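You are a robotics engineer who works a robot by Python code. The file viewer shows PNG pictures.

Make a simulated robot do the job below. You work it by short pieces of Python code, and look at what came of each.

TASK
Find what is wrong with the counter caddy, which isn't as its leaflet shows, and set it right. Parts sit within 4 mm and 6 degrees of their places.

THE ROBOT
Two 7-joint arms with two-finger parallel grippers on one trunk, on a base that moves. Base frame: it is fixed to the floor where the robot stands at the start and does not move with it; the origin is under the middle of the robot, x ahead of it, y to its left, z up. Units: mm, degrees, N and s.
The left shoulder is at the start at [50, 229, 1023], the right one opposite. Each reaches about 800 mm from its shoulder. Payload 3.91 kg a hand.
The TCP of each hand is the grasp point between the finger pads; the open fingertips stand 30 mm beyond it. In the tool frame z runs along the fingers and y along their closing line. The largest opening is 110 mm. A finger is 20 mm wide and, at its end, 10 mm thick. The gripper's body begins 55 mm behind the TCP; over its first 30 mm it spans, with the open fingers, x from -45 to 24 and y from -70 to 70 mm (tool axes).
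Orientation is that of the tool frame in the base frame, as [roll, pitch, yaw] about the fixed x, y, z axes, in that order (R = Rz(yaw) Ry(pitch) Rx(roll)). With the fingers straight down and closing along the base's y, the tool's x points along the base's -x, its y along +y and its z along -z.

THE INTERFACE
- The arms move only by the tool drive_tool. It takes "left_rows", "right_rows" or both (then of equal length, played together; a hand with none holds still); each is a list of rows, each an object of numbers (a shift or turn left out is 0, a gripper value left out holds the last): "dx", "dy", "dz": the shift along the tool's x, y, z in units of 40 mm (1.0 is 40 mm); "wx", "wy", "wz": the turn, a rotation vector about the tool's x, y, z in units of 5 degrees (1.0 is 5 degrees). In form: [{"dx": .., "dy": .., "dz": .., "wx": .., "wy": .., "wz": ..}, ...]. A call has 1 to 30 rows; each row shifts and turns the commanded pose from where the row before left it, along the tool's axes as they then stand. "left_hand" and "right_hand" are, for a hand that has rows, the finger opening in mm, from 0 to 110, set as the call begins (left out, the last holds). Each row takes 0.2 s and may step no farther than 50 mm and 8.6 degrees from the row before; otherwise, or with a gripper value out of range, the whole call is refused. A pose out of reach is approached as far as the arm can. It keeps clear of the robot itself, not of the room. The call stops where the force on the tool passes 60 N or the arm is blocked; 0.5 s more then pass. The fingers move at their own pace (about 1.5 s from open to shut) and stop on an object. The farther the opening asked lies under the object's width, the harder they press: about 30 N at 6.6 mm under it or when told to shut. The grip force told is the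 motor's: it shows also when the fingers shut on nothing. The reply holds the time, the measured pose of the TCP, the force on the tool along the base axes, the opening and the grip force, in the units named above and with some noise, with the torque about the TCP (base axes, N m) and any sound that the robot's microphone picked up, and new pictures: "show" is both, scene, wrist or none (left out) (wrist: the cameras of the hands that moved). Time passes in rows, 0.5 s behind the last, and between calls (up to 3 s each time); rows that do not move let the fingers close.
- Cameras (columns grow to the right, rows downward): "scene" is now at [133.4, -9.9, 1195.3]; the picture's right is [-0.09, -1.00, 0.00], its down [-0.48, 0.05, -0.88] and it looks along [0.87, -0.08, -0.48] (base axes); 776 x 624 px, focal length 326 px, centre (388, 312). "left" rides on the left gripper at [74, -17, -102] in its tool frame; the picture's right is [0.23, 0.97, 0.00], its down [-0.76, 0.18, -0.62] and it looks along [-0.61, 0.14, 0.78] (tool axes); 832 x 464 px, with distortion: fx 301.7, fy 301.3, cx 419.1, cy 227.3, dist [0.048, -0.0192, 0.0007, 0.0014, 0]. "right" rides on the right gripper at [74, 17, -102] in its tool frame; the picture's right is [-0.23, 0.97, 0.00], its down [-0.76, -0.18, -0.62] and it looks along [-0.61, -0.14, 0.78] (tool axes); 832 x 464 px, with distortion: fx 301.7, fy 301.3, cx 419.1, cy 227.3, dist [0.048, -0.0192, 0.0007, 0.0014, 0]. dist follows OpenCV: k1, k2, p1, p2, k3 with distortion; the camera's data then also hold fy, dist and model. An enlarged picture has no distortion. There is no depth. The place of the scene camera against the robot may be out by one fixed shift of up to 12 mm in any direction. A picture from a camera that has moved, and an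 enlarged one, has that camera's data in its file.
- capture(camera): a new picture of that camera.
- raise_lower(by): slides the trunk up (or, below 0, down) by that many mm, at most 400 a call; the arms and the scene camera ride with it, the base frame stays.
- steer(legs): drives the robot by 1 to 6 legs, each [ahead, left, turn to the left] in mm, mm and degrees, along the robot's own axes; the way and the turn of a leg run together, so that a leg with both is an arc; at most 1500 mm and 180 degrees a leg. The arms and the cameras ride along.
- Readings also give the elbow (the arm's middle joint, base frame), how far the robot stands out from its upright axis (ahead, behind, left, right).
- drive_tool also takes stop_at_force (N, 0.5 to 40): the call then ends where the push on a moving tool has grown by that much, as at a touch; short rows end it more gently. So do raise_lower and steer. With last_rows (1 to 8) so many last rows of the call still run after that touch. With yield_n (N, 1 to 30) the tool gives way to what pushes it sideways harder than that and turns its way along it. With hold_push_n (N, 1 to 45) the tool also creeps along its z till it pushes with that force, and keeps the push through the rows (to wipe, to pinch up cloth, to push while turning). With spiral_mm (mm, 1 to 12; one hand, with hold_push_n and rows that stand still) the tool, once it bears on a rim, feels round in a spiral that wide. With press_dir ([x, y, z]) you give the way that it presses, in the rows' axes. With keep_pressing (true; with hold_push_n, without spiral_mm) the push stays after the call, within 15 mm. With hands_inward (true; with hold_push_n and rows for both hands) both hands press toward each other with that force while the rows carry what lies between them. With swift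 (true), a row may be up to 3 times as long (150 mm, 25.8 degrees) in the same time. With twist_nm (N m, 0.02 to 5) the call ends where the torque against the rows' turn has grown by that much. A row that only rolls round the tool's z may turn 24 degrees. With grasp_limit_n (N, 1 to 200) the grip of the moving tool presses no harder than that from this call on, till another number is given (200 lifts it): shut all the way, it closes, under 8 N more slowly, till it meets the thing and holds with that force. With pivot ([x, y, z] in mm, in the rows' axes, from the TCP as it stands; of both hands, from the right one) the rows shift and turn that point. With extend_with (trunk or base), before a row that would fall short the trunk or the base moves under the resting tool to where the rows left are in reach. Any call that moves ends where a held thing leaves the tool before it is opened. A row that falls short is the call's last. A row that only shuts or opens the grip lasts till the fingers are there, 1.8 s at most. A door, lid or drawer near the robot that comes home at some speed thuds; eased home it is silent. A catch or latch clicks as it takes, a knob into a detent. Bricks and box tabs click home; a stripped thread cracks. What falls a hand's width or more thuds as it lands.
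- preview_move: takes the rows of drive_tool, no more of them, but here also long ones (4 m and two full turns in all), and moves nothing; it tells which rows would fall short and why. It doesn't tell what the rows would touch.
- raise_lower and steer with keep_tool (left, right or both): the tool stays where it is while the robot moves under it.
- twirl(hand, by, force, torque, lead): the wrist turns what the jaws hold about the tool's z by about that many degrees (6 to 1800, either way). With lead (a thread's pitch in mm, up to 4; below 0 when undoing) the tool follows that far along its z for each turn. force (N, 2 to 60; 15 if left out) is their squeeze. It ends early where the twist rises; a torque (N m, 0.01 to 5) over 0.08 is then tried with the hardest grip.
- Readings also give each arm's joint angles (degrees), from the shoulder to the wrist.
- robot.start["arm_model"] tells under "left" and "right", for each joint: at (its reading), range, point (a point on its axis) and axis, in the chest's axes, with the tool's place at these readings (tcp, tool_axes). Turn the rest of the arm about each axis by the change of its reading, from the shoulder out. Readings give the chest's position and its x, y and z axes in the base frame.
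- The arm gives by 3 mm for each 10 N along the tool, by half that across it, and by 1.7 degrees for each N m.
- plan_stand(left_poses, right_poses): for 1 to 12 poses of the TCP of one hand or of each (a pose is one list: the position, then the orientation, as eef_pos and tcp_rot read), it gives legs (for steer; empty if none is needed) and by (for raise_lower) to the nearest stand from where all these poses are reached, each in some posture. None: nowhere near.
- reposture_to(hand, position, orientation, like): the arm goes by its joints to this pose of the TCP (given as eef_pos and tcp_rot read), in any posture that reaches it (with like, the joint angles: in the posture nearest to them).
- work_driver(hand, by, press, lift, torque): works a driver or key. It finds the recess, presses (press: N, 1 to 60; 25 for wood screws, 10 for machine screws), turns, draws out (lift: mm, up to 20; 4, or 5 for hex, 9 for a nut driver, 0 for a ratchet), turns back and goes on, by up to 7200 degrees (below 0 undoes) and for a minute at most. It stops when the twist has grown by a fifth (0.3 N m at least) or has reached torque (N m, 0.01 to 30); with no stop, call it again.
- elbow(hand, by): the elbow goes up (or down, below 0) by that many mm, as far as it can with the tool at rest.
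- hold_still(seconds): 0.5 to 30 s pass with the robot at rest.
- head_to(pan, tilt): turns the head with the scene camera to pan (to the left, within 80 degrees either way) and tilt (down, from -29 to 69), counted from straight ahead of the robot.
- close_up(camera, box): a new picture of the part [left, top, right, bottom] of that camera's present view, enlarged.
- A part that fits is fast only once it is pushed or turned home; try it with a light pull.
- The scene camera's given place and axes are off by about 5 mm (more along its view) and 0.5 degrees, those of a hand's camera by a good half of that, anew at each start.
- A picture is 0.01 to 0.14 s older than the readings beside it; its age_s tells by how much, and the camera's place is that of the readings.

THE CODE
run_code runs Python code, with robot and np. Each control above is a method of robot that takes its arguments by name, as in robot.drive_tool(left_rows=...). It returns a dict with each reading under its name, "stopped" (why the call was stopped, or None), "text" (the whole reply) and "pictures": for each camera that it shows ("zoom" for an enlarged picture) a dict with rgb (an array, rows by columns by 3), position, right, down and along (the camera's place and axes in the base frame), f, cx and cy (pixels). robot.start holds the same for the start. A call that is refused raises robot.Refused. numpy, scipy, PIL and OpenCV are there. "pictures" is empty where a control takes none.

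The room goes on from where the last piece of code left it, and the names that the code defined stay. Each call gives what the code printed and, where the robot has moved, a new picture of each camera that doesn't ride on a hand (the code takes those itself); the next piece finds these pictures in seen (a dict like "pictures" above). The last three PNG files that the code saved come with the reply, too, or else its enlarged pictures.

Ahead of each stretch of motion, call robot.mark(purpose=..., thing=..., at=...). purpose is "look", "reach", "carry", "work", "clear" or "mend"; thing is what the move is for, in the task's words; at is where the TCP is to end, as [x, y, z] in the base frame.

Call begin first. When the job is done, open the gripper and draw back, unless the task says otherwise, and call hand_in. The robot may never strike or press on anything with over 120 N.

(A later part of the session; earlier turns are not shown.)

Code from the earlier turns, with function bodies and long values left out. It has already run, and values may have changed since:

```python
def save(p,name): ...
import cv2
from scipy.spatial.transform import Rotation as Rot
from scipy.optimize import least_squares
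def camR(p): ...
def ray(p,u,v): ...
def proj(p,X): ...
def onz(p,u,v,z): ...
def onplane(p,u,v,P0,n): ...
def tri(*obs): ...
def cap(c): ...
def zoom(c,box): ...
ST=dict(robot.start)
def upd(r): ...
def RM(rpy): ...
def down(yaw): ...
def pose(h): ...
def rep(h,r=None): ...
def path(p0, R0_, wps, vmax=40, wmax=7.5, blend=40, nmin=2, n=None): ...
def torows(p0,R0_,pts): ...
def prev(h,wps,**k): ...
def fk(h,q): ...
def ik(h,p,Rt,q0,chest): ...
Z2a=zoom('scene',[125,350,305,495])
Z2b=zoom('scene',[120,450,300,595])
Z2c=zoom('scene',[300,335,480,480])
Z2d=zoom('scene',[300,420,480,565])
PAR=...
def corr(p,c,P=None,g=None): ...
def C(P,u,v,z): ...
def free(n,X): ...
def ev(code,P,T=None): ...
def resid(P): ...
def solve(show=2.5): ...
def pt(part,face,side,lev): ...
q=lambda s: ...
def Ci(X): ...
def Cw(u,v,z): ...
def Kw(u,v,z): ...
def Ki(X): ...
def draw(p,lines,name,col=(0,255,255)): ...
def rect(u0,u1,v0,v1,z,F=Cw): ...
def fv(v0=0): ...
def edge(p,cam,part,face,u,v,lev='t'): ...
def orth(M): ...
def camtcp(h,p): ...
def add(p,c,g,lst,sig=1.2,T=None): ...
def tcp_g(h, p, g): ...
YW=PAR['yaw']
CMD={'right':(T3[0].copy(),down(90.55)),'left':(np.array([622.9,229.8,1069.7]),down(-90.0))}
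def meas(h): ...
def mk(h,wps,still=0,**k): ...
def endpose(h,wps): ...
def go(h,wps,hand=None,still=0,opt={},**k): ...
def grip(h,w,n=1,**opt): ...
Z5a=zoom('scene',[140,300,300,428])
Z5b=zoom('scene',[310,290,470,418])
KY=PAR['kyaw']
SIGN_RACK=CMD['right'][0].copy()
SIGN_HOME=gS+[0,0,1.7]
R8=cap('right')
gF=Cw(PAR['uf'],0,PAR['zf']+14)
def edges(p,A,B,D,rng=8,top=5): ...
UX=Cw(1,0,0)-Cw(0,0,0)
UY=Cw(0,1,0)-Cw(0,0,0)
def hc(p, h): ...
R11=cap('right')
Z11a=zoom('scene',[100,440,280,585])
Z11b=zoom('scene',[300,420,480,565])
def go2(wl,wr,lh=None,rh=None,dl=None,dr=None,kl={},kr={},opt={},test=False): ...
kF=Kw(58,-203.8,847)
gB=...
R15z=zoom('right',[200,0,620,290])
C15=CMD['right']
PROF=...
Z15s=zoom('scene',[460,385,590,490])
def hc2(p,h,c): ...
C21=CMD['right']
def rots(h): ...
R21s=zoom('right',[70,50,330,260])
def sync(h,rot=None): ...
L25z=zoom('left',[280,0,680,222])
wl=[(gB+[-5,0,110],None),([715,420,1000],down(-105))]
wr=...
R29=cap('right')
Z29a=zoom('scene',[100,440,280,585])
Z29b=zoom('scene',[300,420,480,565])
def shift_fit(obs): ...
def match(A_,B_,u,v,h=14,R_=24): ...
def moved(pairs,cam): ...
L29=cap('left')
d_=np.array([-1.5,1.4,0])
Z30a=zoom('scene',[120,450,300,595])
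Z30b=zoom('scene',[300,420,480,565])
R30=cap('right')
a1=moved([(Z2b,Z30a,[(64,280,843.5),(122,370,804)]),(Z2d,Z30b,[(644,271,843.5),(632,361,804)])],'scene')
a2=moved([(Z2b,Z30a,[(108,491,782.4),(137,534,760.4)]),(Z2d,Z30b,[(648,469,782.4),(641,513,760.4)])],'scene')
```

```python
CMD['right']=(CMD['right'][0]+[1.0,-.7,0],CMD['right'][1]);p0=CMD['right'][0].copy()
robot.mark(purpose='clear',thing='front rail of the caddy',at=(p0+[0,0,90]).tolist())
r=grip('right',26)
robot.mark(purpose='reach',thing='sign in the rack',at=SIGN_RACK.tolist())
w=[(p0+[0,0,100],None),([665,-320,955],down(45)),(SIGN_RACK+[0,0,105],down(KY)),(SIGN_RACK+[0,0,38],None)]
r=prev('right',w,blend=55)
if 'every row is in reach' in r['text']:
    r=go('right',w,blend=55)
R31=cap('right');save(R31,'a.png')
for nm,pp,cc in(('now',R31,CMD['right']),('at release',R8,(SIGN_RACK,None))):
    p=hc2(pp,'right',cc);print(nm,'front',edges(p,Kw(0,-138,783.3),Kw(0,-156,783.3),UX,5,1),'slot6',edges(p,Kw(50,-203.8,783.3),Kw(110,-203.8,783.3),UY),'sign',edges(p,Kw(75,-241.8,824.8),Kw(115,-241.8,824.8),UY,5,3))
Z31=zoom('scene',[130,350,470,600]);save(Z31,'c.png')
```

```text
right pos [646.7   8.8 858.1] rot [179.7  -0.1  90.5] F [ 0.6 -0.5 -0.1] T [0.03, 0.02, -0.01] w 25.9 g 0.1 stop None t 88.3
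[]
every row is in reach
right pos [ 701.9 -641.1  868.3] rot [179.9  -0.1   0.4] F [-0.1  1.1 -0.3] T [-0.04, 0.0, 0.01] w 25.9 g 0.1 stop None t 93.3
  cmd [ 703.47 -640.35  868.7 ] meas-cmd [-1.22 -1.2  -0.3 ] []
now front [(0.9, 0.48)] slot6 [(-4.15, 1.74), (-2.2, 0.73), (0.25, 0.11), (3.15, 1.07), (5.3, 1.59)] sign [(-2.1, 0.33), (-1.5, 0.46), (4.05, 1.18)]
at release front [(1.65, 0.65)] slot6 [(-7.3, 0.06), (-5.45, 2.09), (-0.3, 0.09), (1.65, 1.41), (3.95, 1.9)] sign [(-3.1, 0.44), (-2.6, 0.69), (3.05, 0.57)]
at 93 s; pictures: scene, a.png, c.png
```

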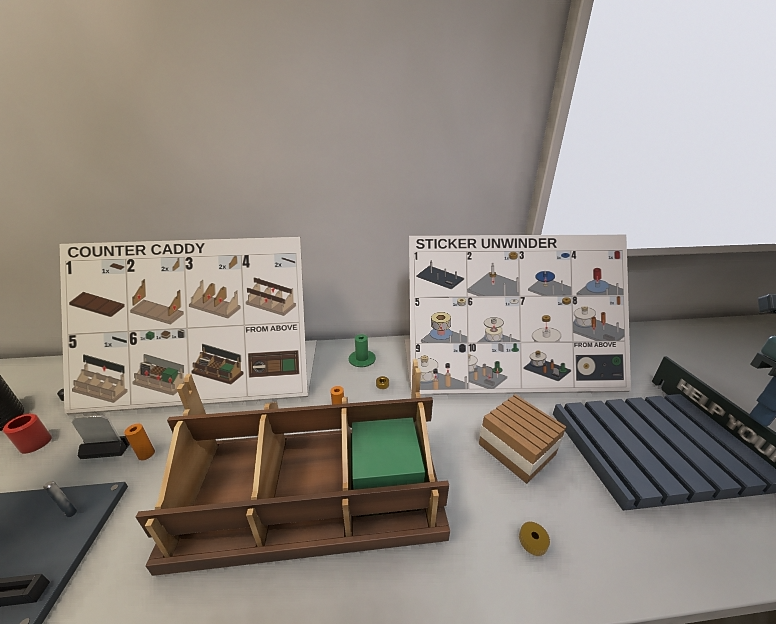

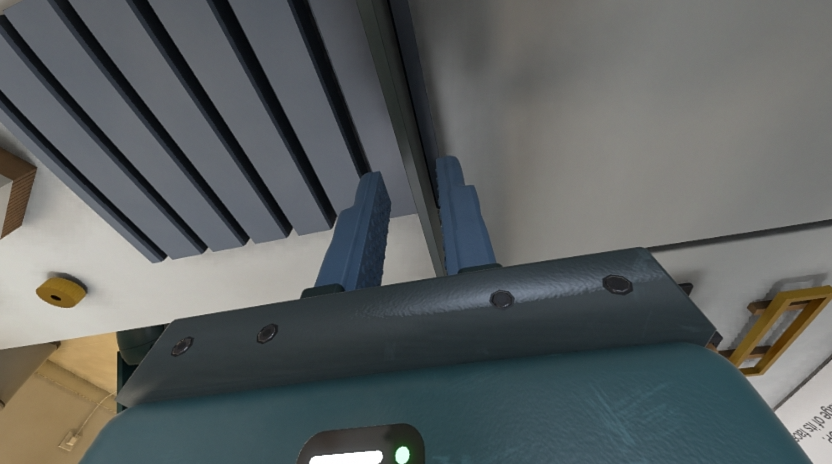

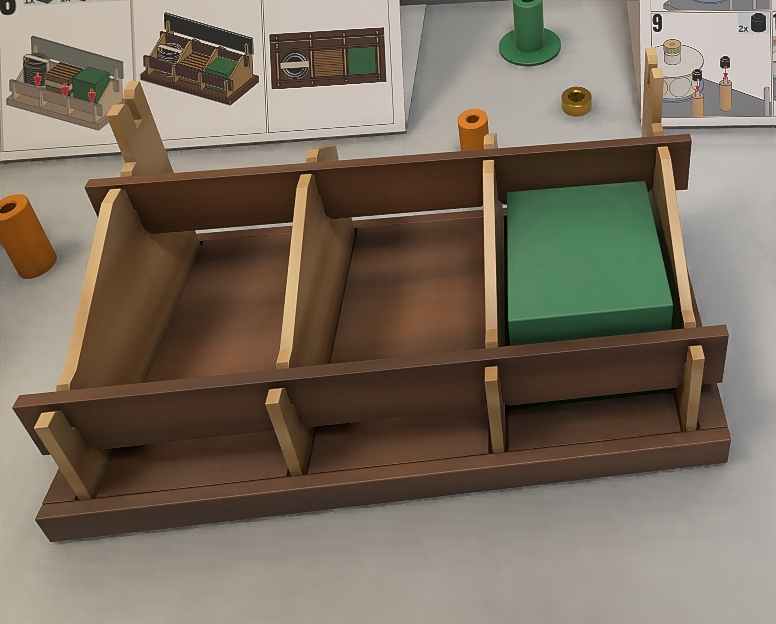

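```python
CMD['right']=(CMD['right'][0]+[0,-1.0,0],CMD['right'][1])
r=go('right',[(SIGN_RACK,None)],hand=18,vmax=15)
r=grip('right',0,n=3)
ok=np.linalg.norm(ST['right_contact_force'])<8
if ok:
    robot.mark(purpose='carry',thing='sign, back onto the caddy',at=SIGN_HOME.tolist())
    r=go('right',[(SIGN_RACK+[0,0,28],None)],n=7,opt=dict(stop_at_force=10))
    ok=not r['stopped']
if ok:
    w=[(SIGN_RACK+[0,0,135],None),([690,-560,1005],down(8)),([705,-230,1025],down(55)),(SIGN_HOME+[-3,0,85],down(90+YW)),(SIGN_HOME+[0,0,53],None)]
    r=prev('right',w,blend=70,vmax=36,wmax=7)
    if 'every row is in reach' in r['text']: r=go('right',w,blend=70,vmax=36,wmax=7)
R32=cap('right');save(R32,'a.png')
Z32a=zoom('scene',[140,300,300,428]);save(Z32a,'b.png')
Z32b=zoom('scene',[310,290,470,418]);save(Z32b,'c.png')
rots('right')
a1=moved([(Z5a,Z32a,[(32,141,995.6),(114,348,934.3),(183,279,954)]),(Z5b,Z32b,[(602,115,995.6),(587,312,934.3),(498,318,934.3)])],'scene')
a2=moved([(Z5a,Z32a,[(129,576,883.8),(177,425,921)]),(Z5b,Z32b,[(596,527,883.8),(536,393,921)])],'scene')
print('sign',a1,'caddy',a2,'rel',a1[0][0]-a2[0][0])
```

```text
right pos [ 702.7 -638.6  830.4] rot [179.9  -0.1   0.4] F [-0.1 -0.7 -0.4] T [-0.01, 0.01, 0.0] w 18.1 g 0.1 stop None t 94.7
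  cmd [ 703.47 -640.35  830.7 ] meas-cmd [-0.99  0.29  0.26] []
right pos [ 702.7 -638.6  830.4] rot [179.9  -0.1   0.4] F [ 0.3 -0.4  0.2] T [0.0, 0.01, 0.01] w 5.4 g 29.8 stop None t 95.9
[]
right pos [ 702.4 -640.7  857.6] rot [179.9   0.    0.4] F [ 0.8 -0.6 -1.2] T [0.02, 0.01, 0.0] w 5.4 g 29.7 stop None t 97.7
  cmd [ 703.47 -640.35  858.7 ] meas-cmd [-1.46 -0.47 -0.84] []
every row is in reach
right pos [771.1   9.1 999.2] rot [-179.8   -0.3   90.4] F [ 0.  -0.1 -0.5] T [0.01, 0.01, 0.01] w 5.4 g 29.8 stop None t 103.1
  cmd [ 769.97    8.77 1000.35] meas-cmd [-0.03  0.7  -0.49] []
rot read [-179.8, -0.3, 90.4] cam [-179.97   -0.16   90.33] fk [-179.9    -0.15   90.36] cmd [180.     0.    90.56]
sign ((array([ 0.47,  1.34, -2.81]), np.float64(2.3812143556399974)), 5) caddy ((array([-0.47, -0.07,  0.14]), np.float64(1.0614162467486494)), 4) rel [ 0.94  1.42 -2.96]
at 103 s; pictures: scene, a.png, b.png, c.png
```

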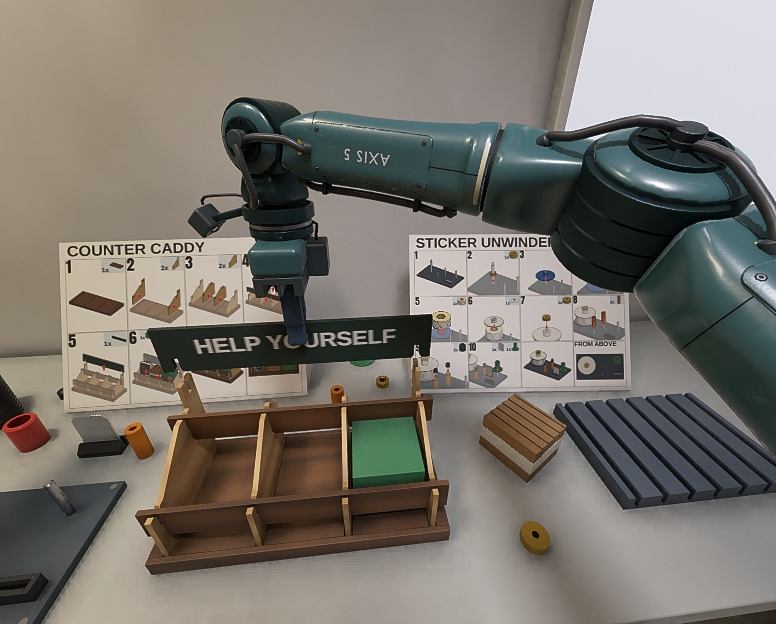

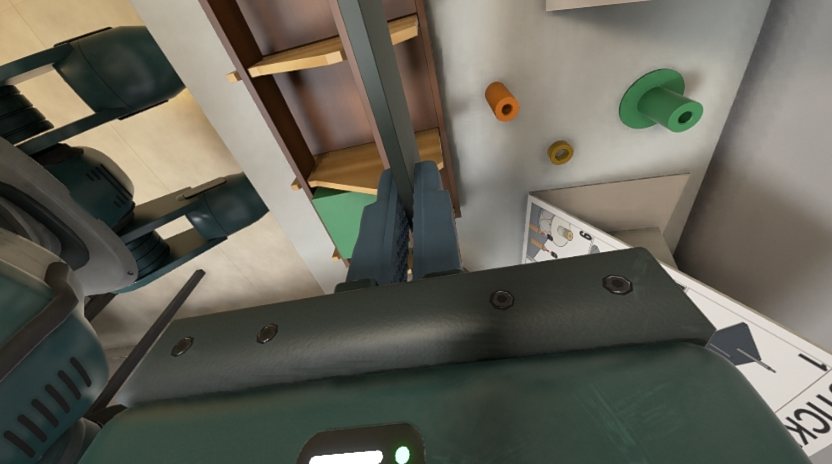

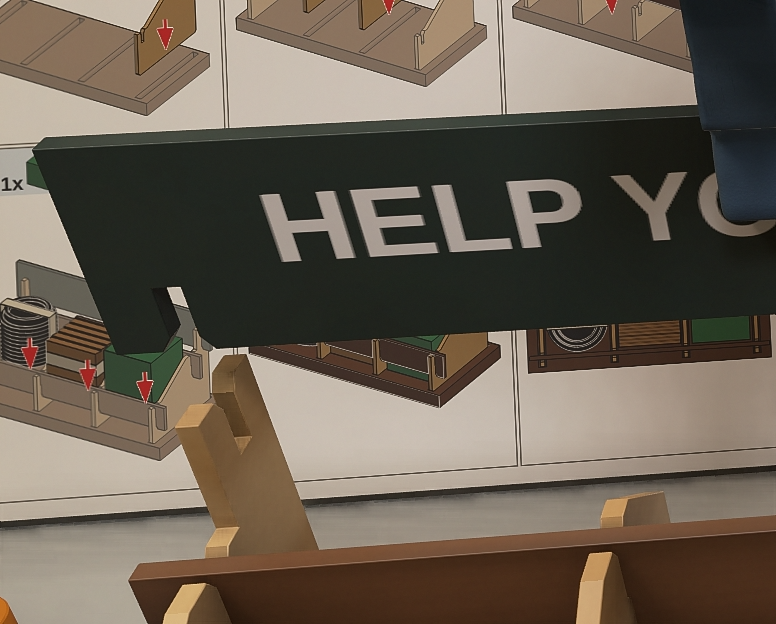

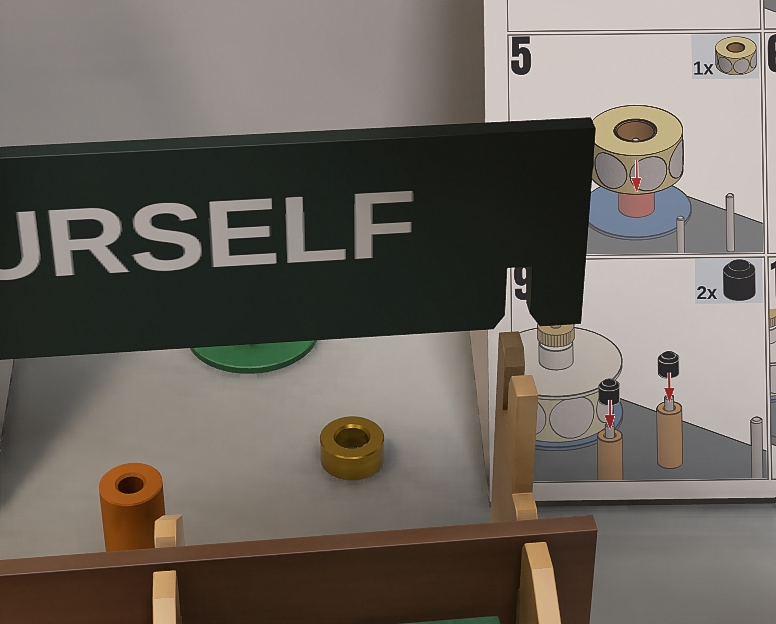

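```python
d_=np.array([-.4,-1.2,0])
r=go('right',[(SIGN_HOME+d_+[0,0,46],down(90+YW+.2)),(SIGN_HOME+d_+[0,0,-.8],None)],n=16,still=2,blend=3,opt=dict(stop_at_force=6))
Z33a=zoom('scene',[125,350,305,495]);save(Z33a,'b.png')
Z33b=zoom('scene',[300,335,480,480]);save(Z33b,'c.png')
a1=moved([(Z2a,Z33a,[(164,73,940.6),(229,234,879.3)]),(Z2c,Z33b,[(565,66,940.6),(553,220,879.3)])],'scene')
a2=moved([(Z2a,Z33a,[(181,292,883.8)]),(Z2c,Z33b,[(573,269,883.8),(565,361,844.3)])],'scene')
print('sign',a1,'back rail',a2)
```

```text
right pos [769.6   8.2 946.7] rot [-179.9   -0.2   90.4] F [-0.3 -0.9  1.5] T [-0.07, 0.01, 0.05] w 5.4 g 30.0 stop None t 106.9
  cmd [769.57   7.57 946.55] meas-cmd [-0.36  1.1   0.04] []
sign ((array([ 0.14, -0.04,  0.06]), np.float64(0.9425867976553377)), 4) back rail ((array([-0.75, -0.32, -0.01]), np.float64(0.2820052976654779)), 3)
at 107 s; pictures: scene, b.png, c.png
```

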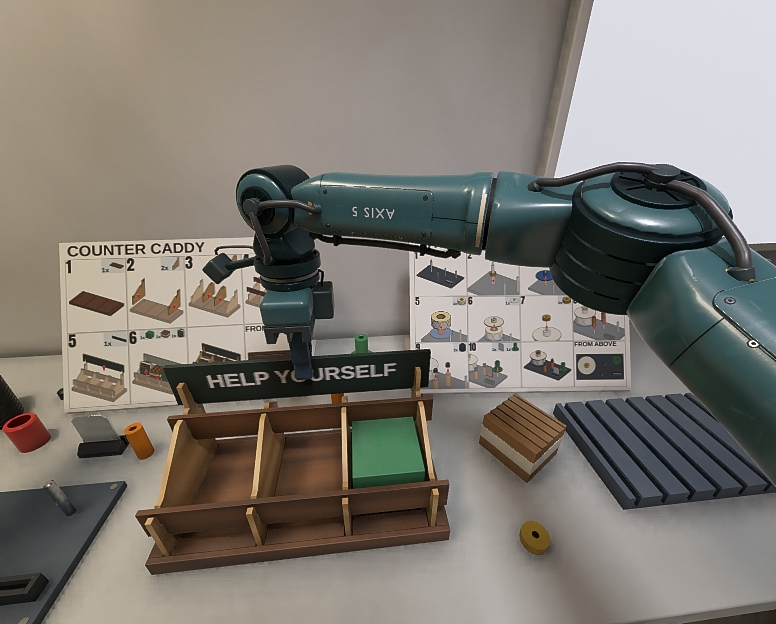

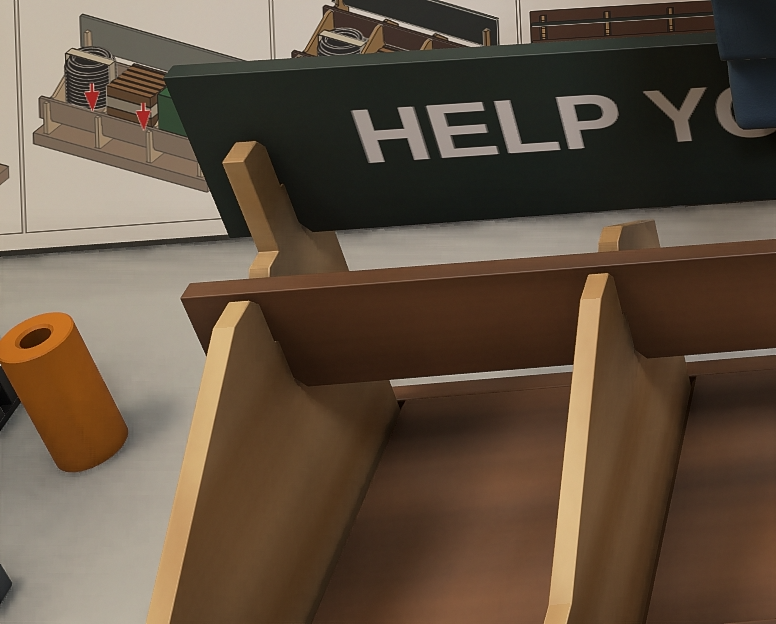

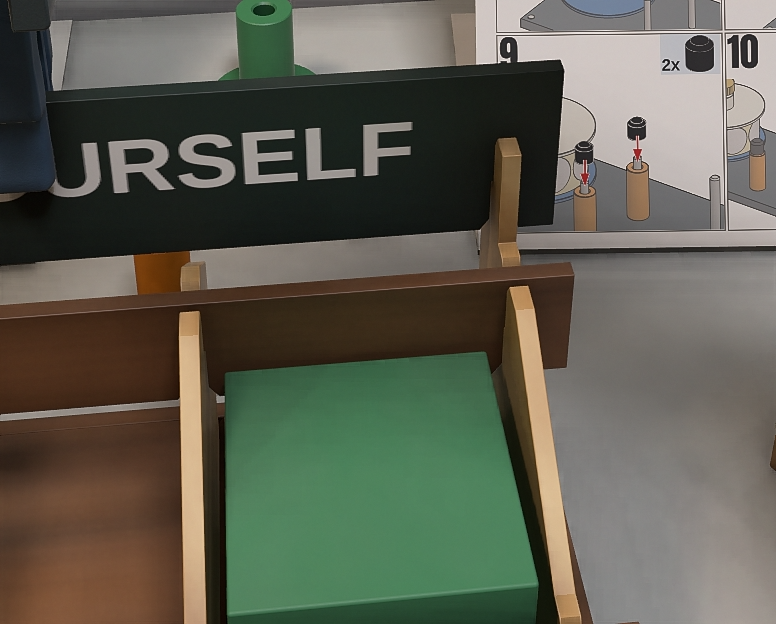

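```python
sS=corr(Z15s,'scene');rS=hc2(R21s,'right',(C21[0]+[.4,-.4,0],None));r5=hc2(R15z,'right',(C15[0]+[-1,-.3,-.6],None))
def SB(x,a,b,c_): return np.array([x[0],x[1],760.4+c_*x[5]])+Rot.from_euler('z',x[2],degrees=True).apply([a*x[3]/2,b*x[4]/2,0])
E={'1':(-1,1),'2':(1,1),'3':(-1,-1),'4':(1,-1)}
so=[(sS,'2',1,145,178),(sS,'2',0,113,345),(sS,'1',1,456,410),(sS,'1',0,402,582),(sS,'3',1,636,243),(sS,'3',0,576,410),(sS,'4',1,331,47),(rS,'4',1,270,76),(rS,'4',0,413,26),(rS,'3',0,648,211),(rS,'3',1,588,297),(rS,'1',1,472,433),(rS,'2',1,185,277),(r5,'4',1,19,107),(r5,'1',1,146,355),(r5,'3',0,262,208),(r5,'4',0,107,79)]
s_=least_squares(lambda x:np.concatenate([(proj(p,SB(x,*E[e],c_))[0]-[u,v]) for p,e,c_,u,v in so]),[748,-302,31.7,85.5,79,61]);SL=s_.x;print(SL,s_.fun)
# where the leaflet's top view puts the contents
H=cv2.getPerspectiveTransform(np.float32([[134,568],[622,535],[611,305],[124,335]]),np.float32([[0,169.4],[0,-169.4],[163.5,-169.4],[163.5,169.4]]))
print(cv2.perspectiveTransform(np.float32([[[171,469],[292,461],[229,405],[235,525],[311,404],[435,396],[316,516],[440,508],[457,394],[574,386],[462,508],[579,500],[375,390],[380,523],[304,460],[447,452],[159,469]]]),H)[0])
g_=[tri((corr(Z2d,'scene',g='g_s2'),227,246),(hc2(L25z,'left',(gB+[0,0,48],None)),660,153))]
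print('sugar front-left top',Ci(g_[0][0]),g_[0][1],'bottom',Ci(onz(corr(Z11b,'scene'),241,412,782.4)),Ci(onz(corr(Z11b,'scene'),527,384,782.4)))
L29z=zoom('left',[215,165,375,265]);save(L29z,'a.png')
```

```text
[ 747.31 -302.8    31.49   84.74   78.9    60.1 ] [ 4.11  3.87  4.24  0.02  2.08  2.79  0.74  0.6   2.95  1.86  1.83  0.18  2.96  3.81 -2.96 -1.99 -4.29 -1.6  -4.04  0.01 -2.89 -1.7  -5.51 -0.86 -4.13 -0.66
  1.71 -0.34 -4.26  0.83 -0.46  0.27 -0.3   0.3 ]
[[  67.5   141.15]
 [  67.58   57.69]
 [ 109.76   99.39]
 [  25.32   98.89]
 [ 106.79   42.81]
 [ 106.87  -43.4 ]
 [  27.85   42.82]
 [  27.67  -43.3 ]
 [ 107.29  -58.77]
 [ 107.68 -140.74]
 [  26.64  -58.59]
 [  26.78 -140.46]
 [ 113.79   -1.93]
 [  19.93   -1.21]
 [  67.73   49.37]
 [  66.81  -49.95]
 [  68.04  149.37]]
sugar front-left top [ 26.81 -58.4  857.01] [0.4, 0.4] bottom [ 28.08 -58.97 782.4 ] [  27.3  -141.22  782.4 ]
at 107 s; pictures: a.png
```

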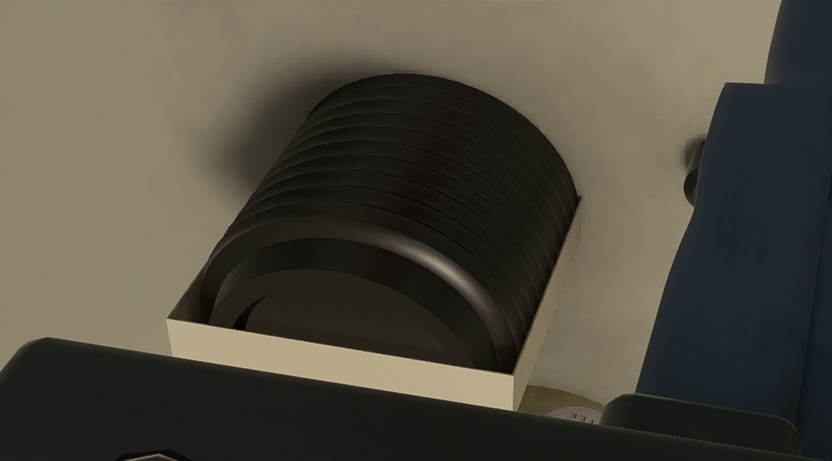

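```python
CMD['right']=(CMD['right'][0]+[0,.7,0],down(90+YW));p0=CMD['right'][0].copy()
robot.mark(purpose='clear',thing='sign of the caddy',at=(p0+[0,0,60]).tolist())
r=grip('right',26)
fS=np.array([np.cos(np.radians(SL[2]+90)),np.sin(np.radians(SL[2]+90)),0])
gV=np.array([SL[0],SL[1],820.5-11+30])+33*fS
robot.mark(purpose='reach',thing='bundle of cup sleeves',at=gV.tolist())
w=[(p0+[0,0,62],None),([735,-150,1008],down(105)),(gV+[0,0,140],down(SL[2]+90)),(gV+[0,0,30],None)]
r=prev('right',w,blend=40,vmax=32)
if 'every row is in reach' in r['text']: r=go('right',w,hand=104,blend=40,vmax=32)
R34=cap('right');R34z=zoom('right',[230,70,610,300]);p=hc(R34z,'right');C34=CMD['right']
def boxlines(x): return [[SB(x,*E[e],c_) for e in '12431'] for c_ in(0,1)]
draw(p,boxlines(SL),'a.png');save(R34z,'b.png')
Z34=zoom('scene',[440,350,610,490]);save(Z34,'c.png')
```

```text
right pos [770.2   7.4 945.1] rot [-179.9   -0.2   90.4] F [ 0.6 -0.2  0.5] T [-0.01, 0.0, 0.01] w 26.5 g 0.0 stop None t 107.7
[]
every row is in reach
right pos [ 730.6 -275.6  867.8] rot [-179.8   -0.1  121.6] F [ 0.1 -0.1  0. ] T [0.03, 0.0, -0.01] w 103.8 g 0.0 stop None t 111.5
  cmd [ 730.07 -274.66  869.5 ] meas-cmd [ 0.19 -0.6  -1.45] []
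at 111 s; pictures: scene, a.png, b.png, c.png
```

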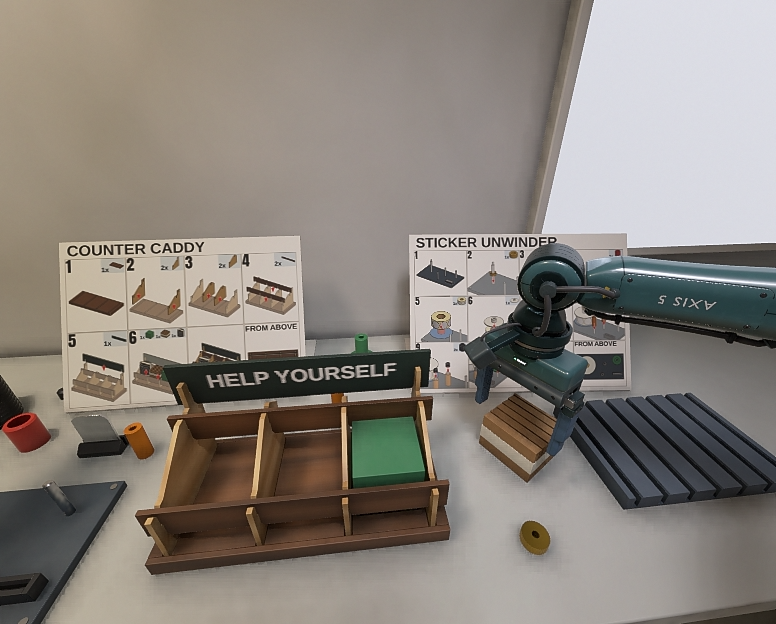

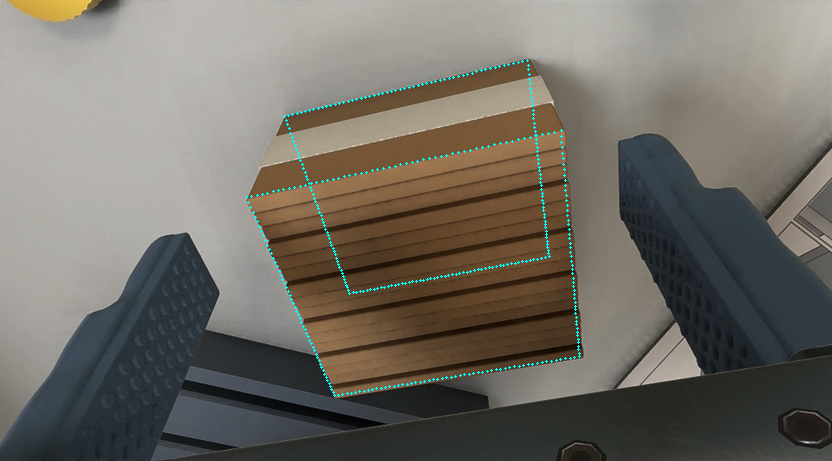

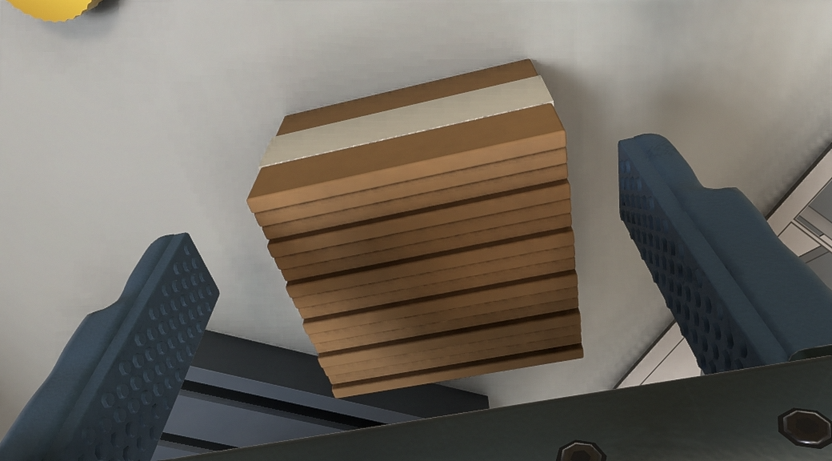

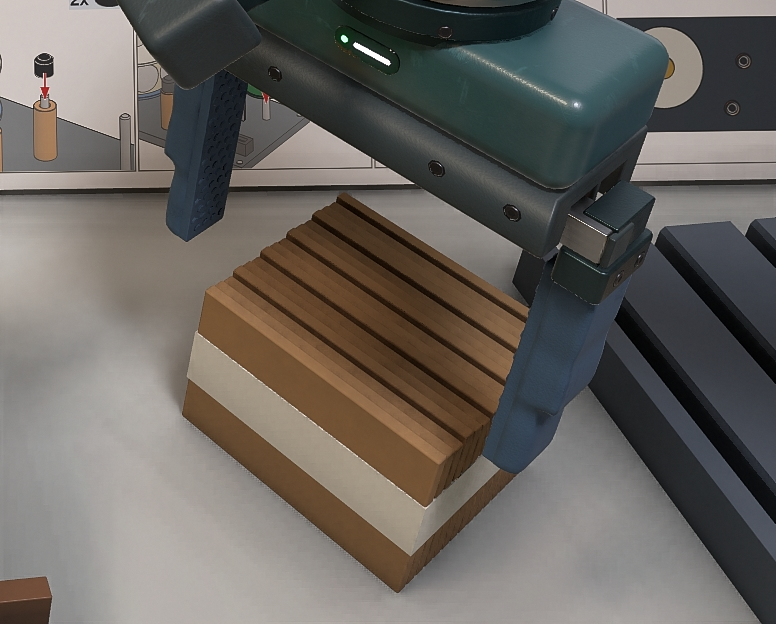

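```python
yS=np.array([np.cos(np.radians(SL[2])),np.sin(np.radians(SL[2])),0])
gV=gV+.4*yS-.4*fS
r=go('right',[(gV,None)],hand=98,vmax=15)
r=grip('right',0,n=4)
R35z=zoom('right',[230,70,610,300])
vH=Cw(67.3-33,0,883)
if 75<ST['right_width']<90:
    robot.mark(purpose='carry',thing='bundle of cup sleeves, to the middle compartment',at=vH.tolist())
    r=go('right',[(gV+[0,0,18],None)],n=5,still=2)
R36z=zoom('right',[230,70,610,300]);save(R35z,'a.png');save(R36z,'b.png')
Z36=zoom('scene',[440,350,610,490]);save(Z36,'c.png')
```

```text
right pos [ 731.3 -275.6  837. ] rot [-179.8   -0.1  121.6] F [-0.4  0.4 -0.1] T [0.01, 0.0, -0.02] w 97.6 g 0.1 stop None t 112.8
  cmd [ 730.62 -274.79  839.5 ] meas-cmd [ 0.16  0.14 -1.9 ] []
right pos [ 730.8 -275.6  836.7] rot [179.9   0.2 121.6] F [ 0.6 -0.1  0. ] T [0.0, 0.03, 0.0] w 85.9 g 29.3 stop None t 113.9
[]
right pos [ 730.2 -274.9  854.8] rot [179.9   0.2 121.6] F [-0.5  0.6 -1. ] T [0.05, 0.01, 0.03] w 85.9 g 30.4 stop None t 115.4
  cmd [ 730.62 -274.79  857.5 ] meas-cmd [-0.22  0.09 -1.87] []
at 115 s; pictures: scene, a.png, b.png, c.png
```

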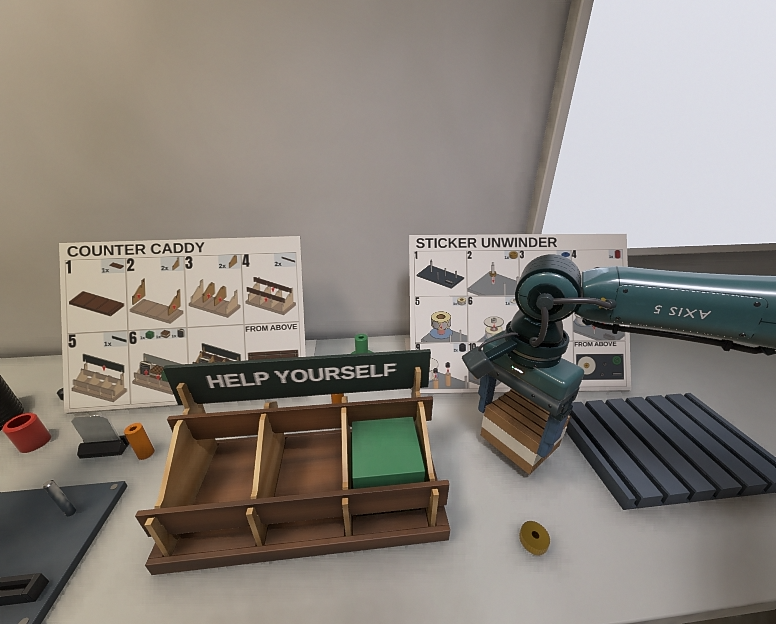

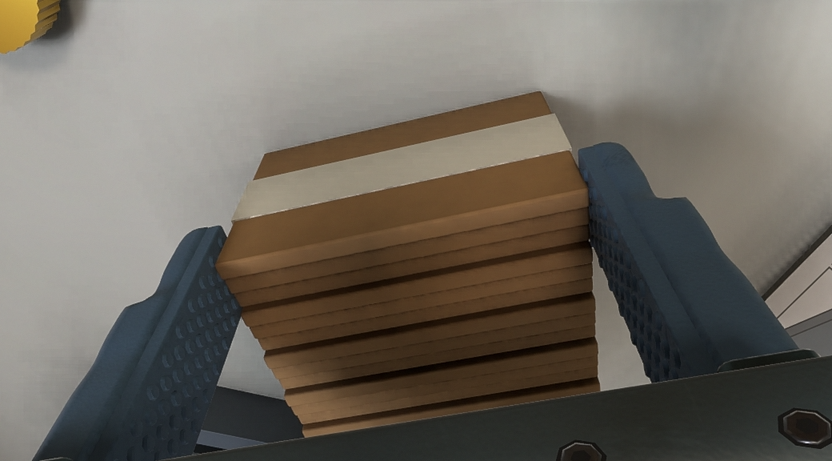

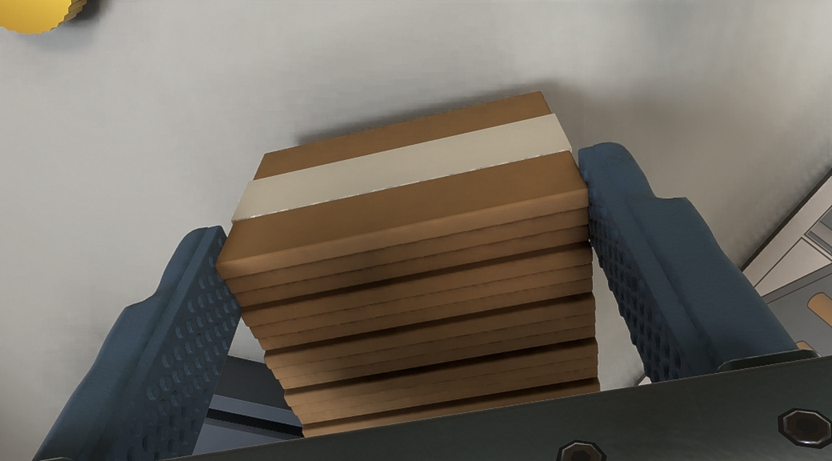

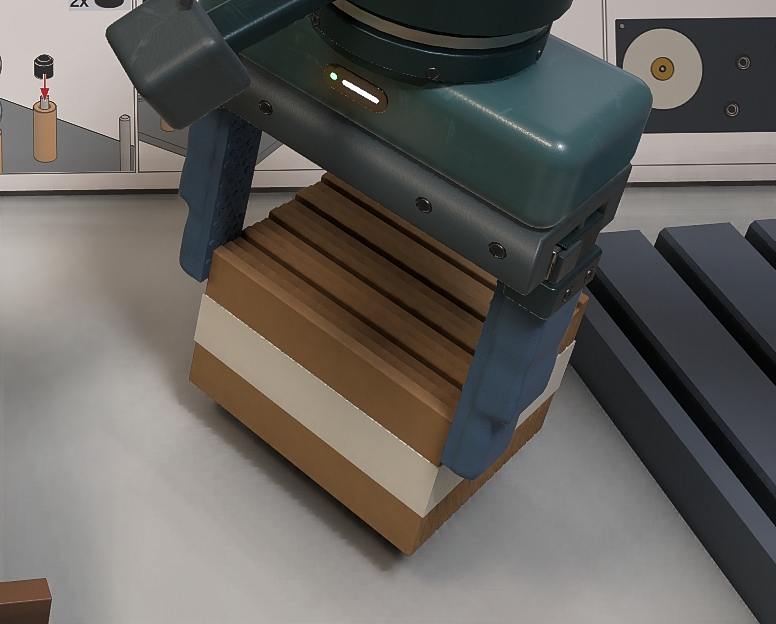

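```python
CMD['right']=(CMD['right'][0]+[0,0,-1.7],CMD['right'][1])
vH=Cw(67.3-33,0,882)
w=[([722,-272,965],down(128)),([668,-180,995],down(160)),(vH+[0,0,113],down(180+YW)),(vH+[0,0,86],None)]
def dist_box(X,lo,hi):
    c_=np.array([Ci(x) for x in X]);return np.linalg.norm(np.maximum(0,np.maximum(np.array(lo)-c_,c_-np.array(hi))),axis=1).min()
G=np.array([[x,y,z] for x in np.linspace(-73,10,7) for y in np.linspace(-44,44,7) for z in np.linspace(17,77,4)])
pts=path(*CMD['right'],w,blend=45,vmax=28,n=80)
print('sign',min(dist_box(p+q_.apply(G),[139,-168,879],[146,168,941]) for p,q_ in pts),'frame',min(dist_box(p+q_.apply(G),[0,-168,760],[160,168,884]) for p,q_ in pts))
r=prev('right',w,blend=45,vmax=28)
if 'every row is in reach' in r['text']: r=go('right',w,blend=45,vmax=28)
R37=cap('right');R37z=zoom('right',[230,70,610,300]);p=hc(R37z,'right');P=PAR
draw(p,[rect(P['uf']-2.9,P['uf']+2.9,-168,168,P['zf']),rect(0,P['bd'],-170,170,782.4)]+[[Cw(6.8+a_,v_+sg,768.5+b_) for a_,b_ in PROF[1:10]] for sg in(-3,3) for v_ in(50,-50)],'a.png');save(R37z,'b.png')
Z37=zoom('scene',[190,380,400,560]);save(Z37,'c.png');rots('right')
```

```text
sign 11.5760394246282 frame 7.0
every row is in reach
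right pos [662.4   8.6 966.1] rot [ 179.9    0.  -179.4] F [-0.1 -0.3 -0.8] T [-0.02, 0.03, -0.02] w 85.9 g 30.5 stop None t 119.4
  cmd [661.69   7.71 968.  ] meas-cmd [ 0.77  0.76 -1.33] []
rot read [179.9, 0.0, -179.4] cam [ 179.91   -0.03 -179.5 ] fk [ 179.85    0.02 -179.45] cmd [ 180.      0.   -179.44]
at 119 s; pictures: scene, a.png, b.png, c.png
```

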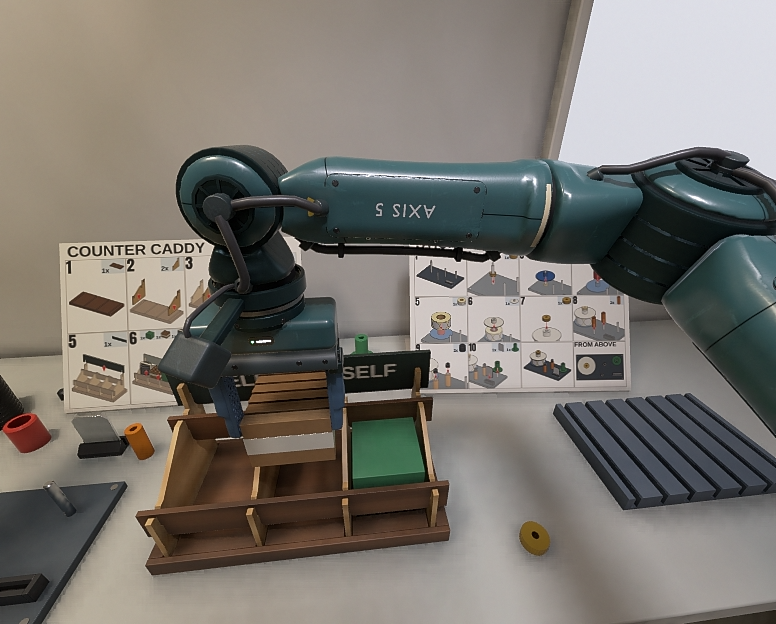

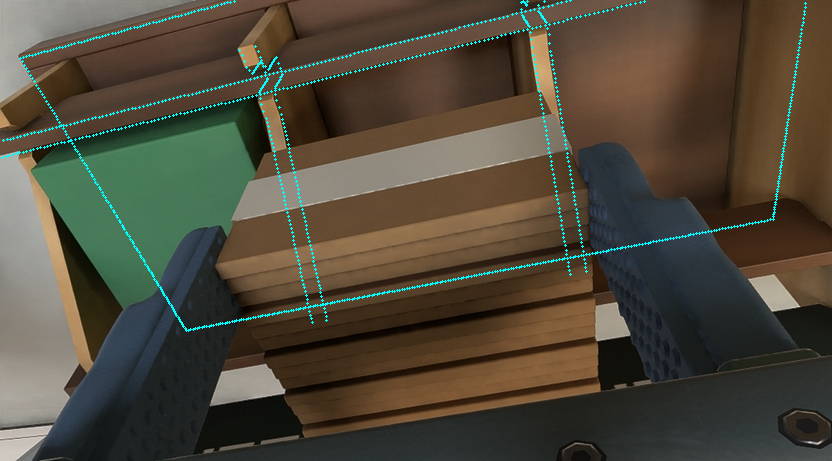

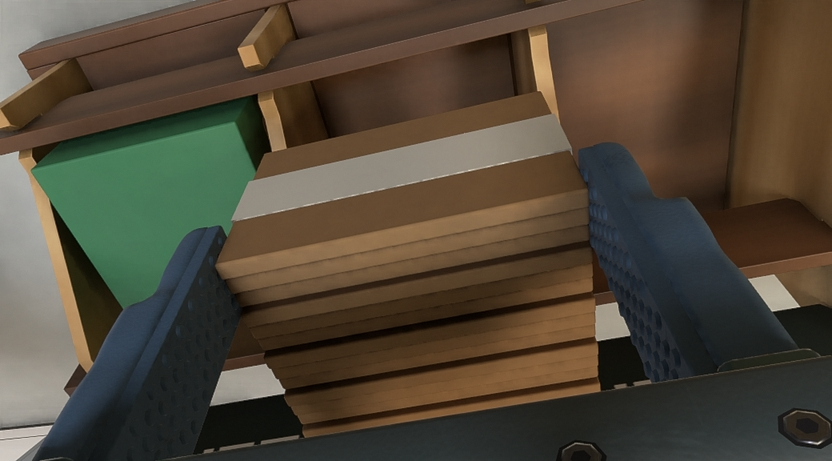

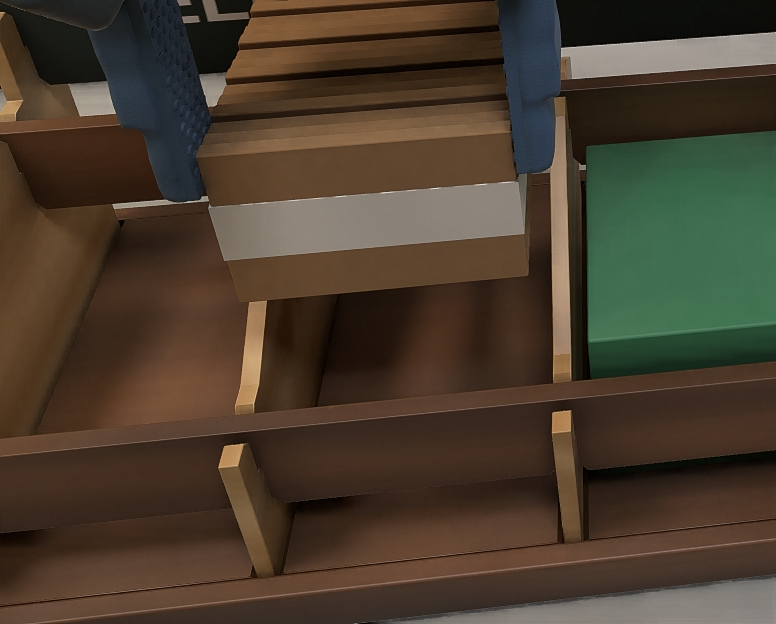

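```python
p=hc(R37z,'right');s=corr(Z37,'scene')
d,e_=shift_fit([(p,Cw(0,-169.4,782.4),19,54),(p,Cw(6.8,-53,843.5),237,49),(p,Cw(6.8,-47,843.5),252,45),(p,Cw(26.8,-141,857),31,168),(p,Cw(31.8,47,843.5),532,57),(p,Cw(31.8,53,843.5),549,54)]);print('caddy seen shifted by',d,e_)
p['position']=p['position']-d
for a,b in[((239,302),(541,91)),((528,274),(264,153)),((197,157),(588,188)),((513,131),(215,266))]:
    X,e_=tri((s,*a),(p,*b));print(Ci(X),e_)
print('horns',[Ci(onz(s,u,v,843.5)) for u,v in[(219,468),(240,466),(552,433),(574,431)]])
```

```text
caddy seen shifted by [-0.26 -0.62  0.11] 3.5119441873119968
[ 28.    43.2  890.25] [0.1, 0.1]
[ 27.91 -42.1  890.53] [0.4, 0.4]
[ 28.68  43.13 950.18] [0.1, 0.1]
[ 29.39 -42.61 949.79] [0.1, 0.1]
horns [array([  6.93,  52.84, 843.5 ]), array([  6.87,  46.69, 843.5 ]), array([  7.03, -46.85, 843.5 ]), array([  6.94, -53.63, 843.5 ])]
at 119 s; pictures: none, as the robot has not moved
```

```python
d_=np.array([-.5,-.6,0])
r=go('right',[(vH+d_+[0,0,80],None),(vH+d_+[0,0,-.3],None)],n=19,blend=2,opt=dict(stop_at_force=4))
R38z=zoom('right',[230,70,610,300]);save(R38z,'b.png')
Z38=zoom('scene',[190,380,400,560]);save(Z38,'c.png')
```

```text
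right pos [662.2   8.2 881.1] rot [ 180.     0.  -179.5] F [-0.3 -0.2  0.9] T [-0.09, -0.01, -0.01] w 85.9 g 29.3 stop None t 123.5
  cmd [661.19   7.11 881.7 ] meas-cmd [0.49 0.6  0.17] []
at 123 s; pictures: scene, b.png, c.png
```

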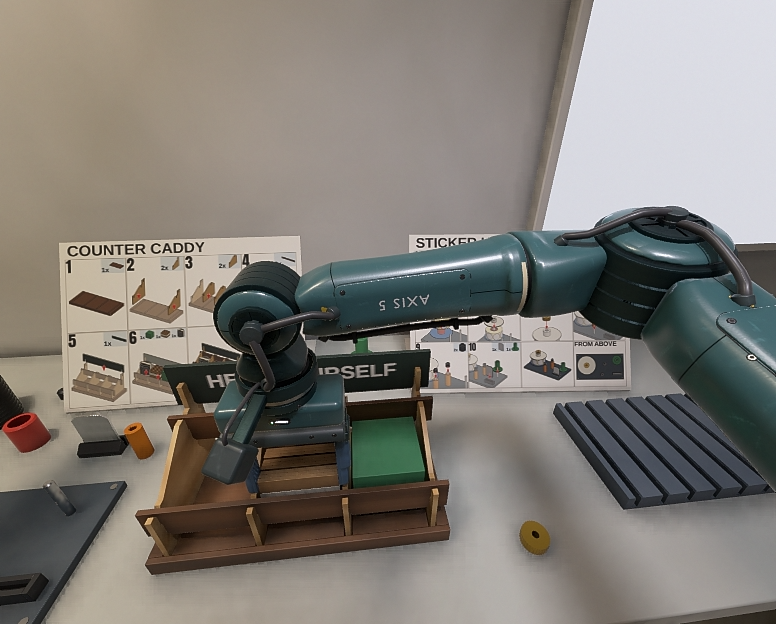

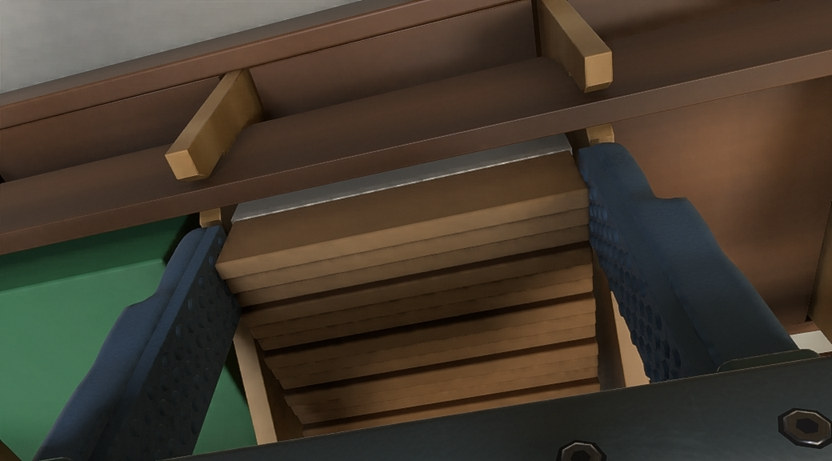

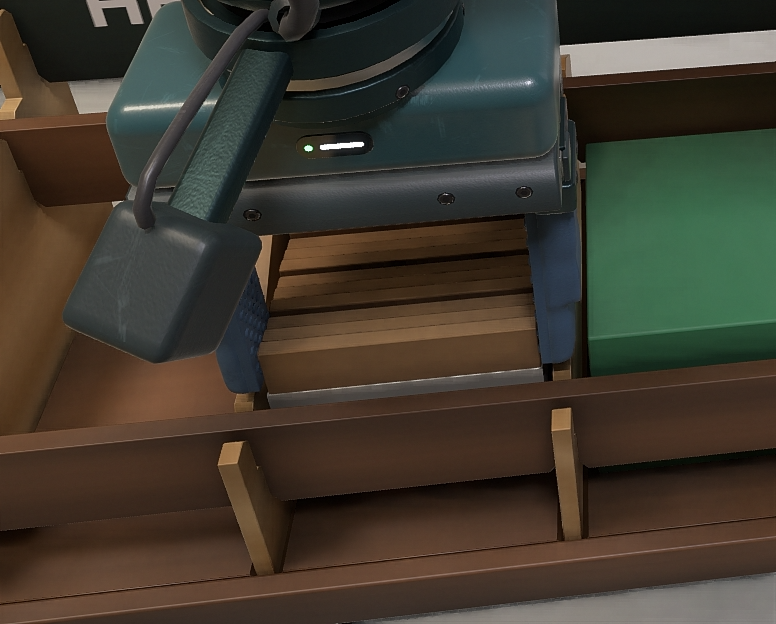

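```python
robot.mark(purpose='clear',thing='bundle of cup sleeves',at=[600,-330,1000])
r=grip('right',92,n=2)
R39z=zoom('right',[230,70,610,300]);p=hc(R39z,'right');p['position']=p['position']+[.4,.6,0]
draw(p,[rect(27.8,106.8,-43,43,842.4),rect(P['uf']-2.9,P['uf']+2.9,-168,168,P['zf'])],'a.png');save(R39z,'b.png')
Z39=zoom('scene',[190,380,400,560]);save(Z39,'c.png')
```

```text
right pos [662.1   8.2 881. ] rot [ 180.     0.  -179.5] F [-0.5  0.3  0.2] T [-0.01, 0.0, -0.02] w 91.5 g 0.1 stop None t 124.2
[]
at 124 s; pictures: scene, a.png, b.png, c.png
```

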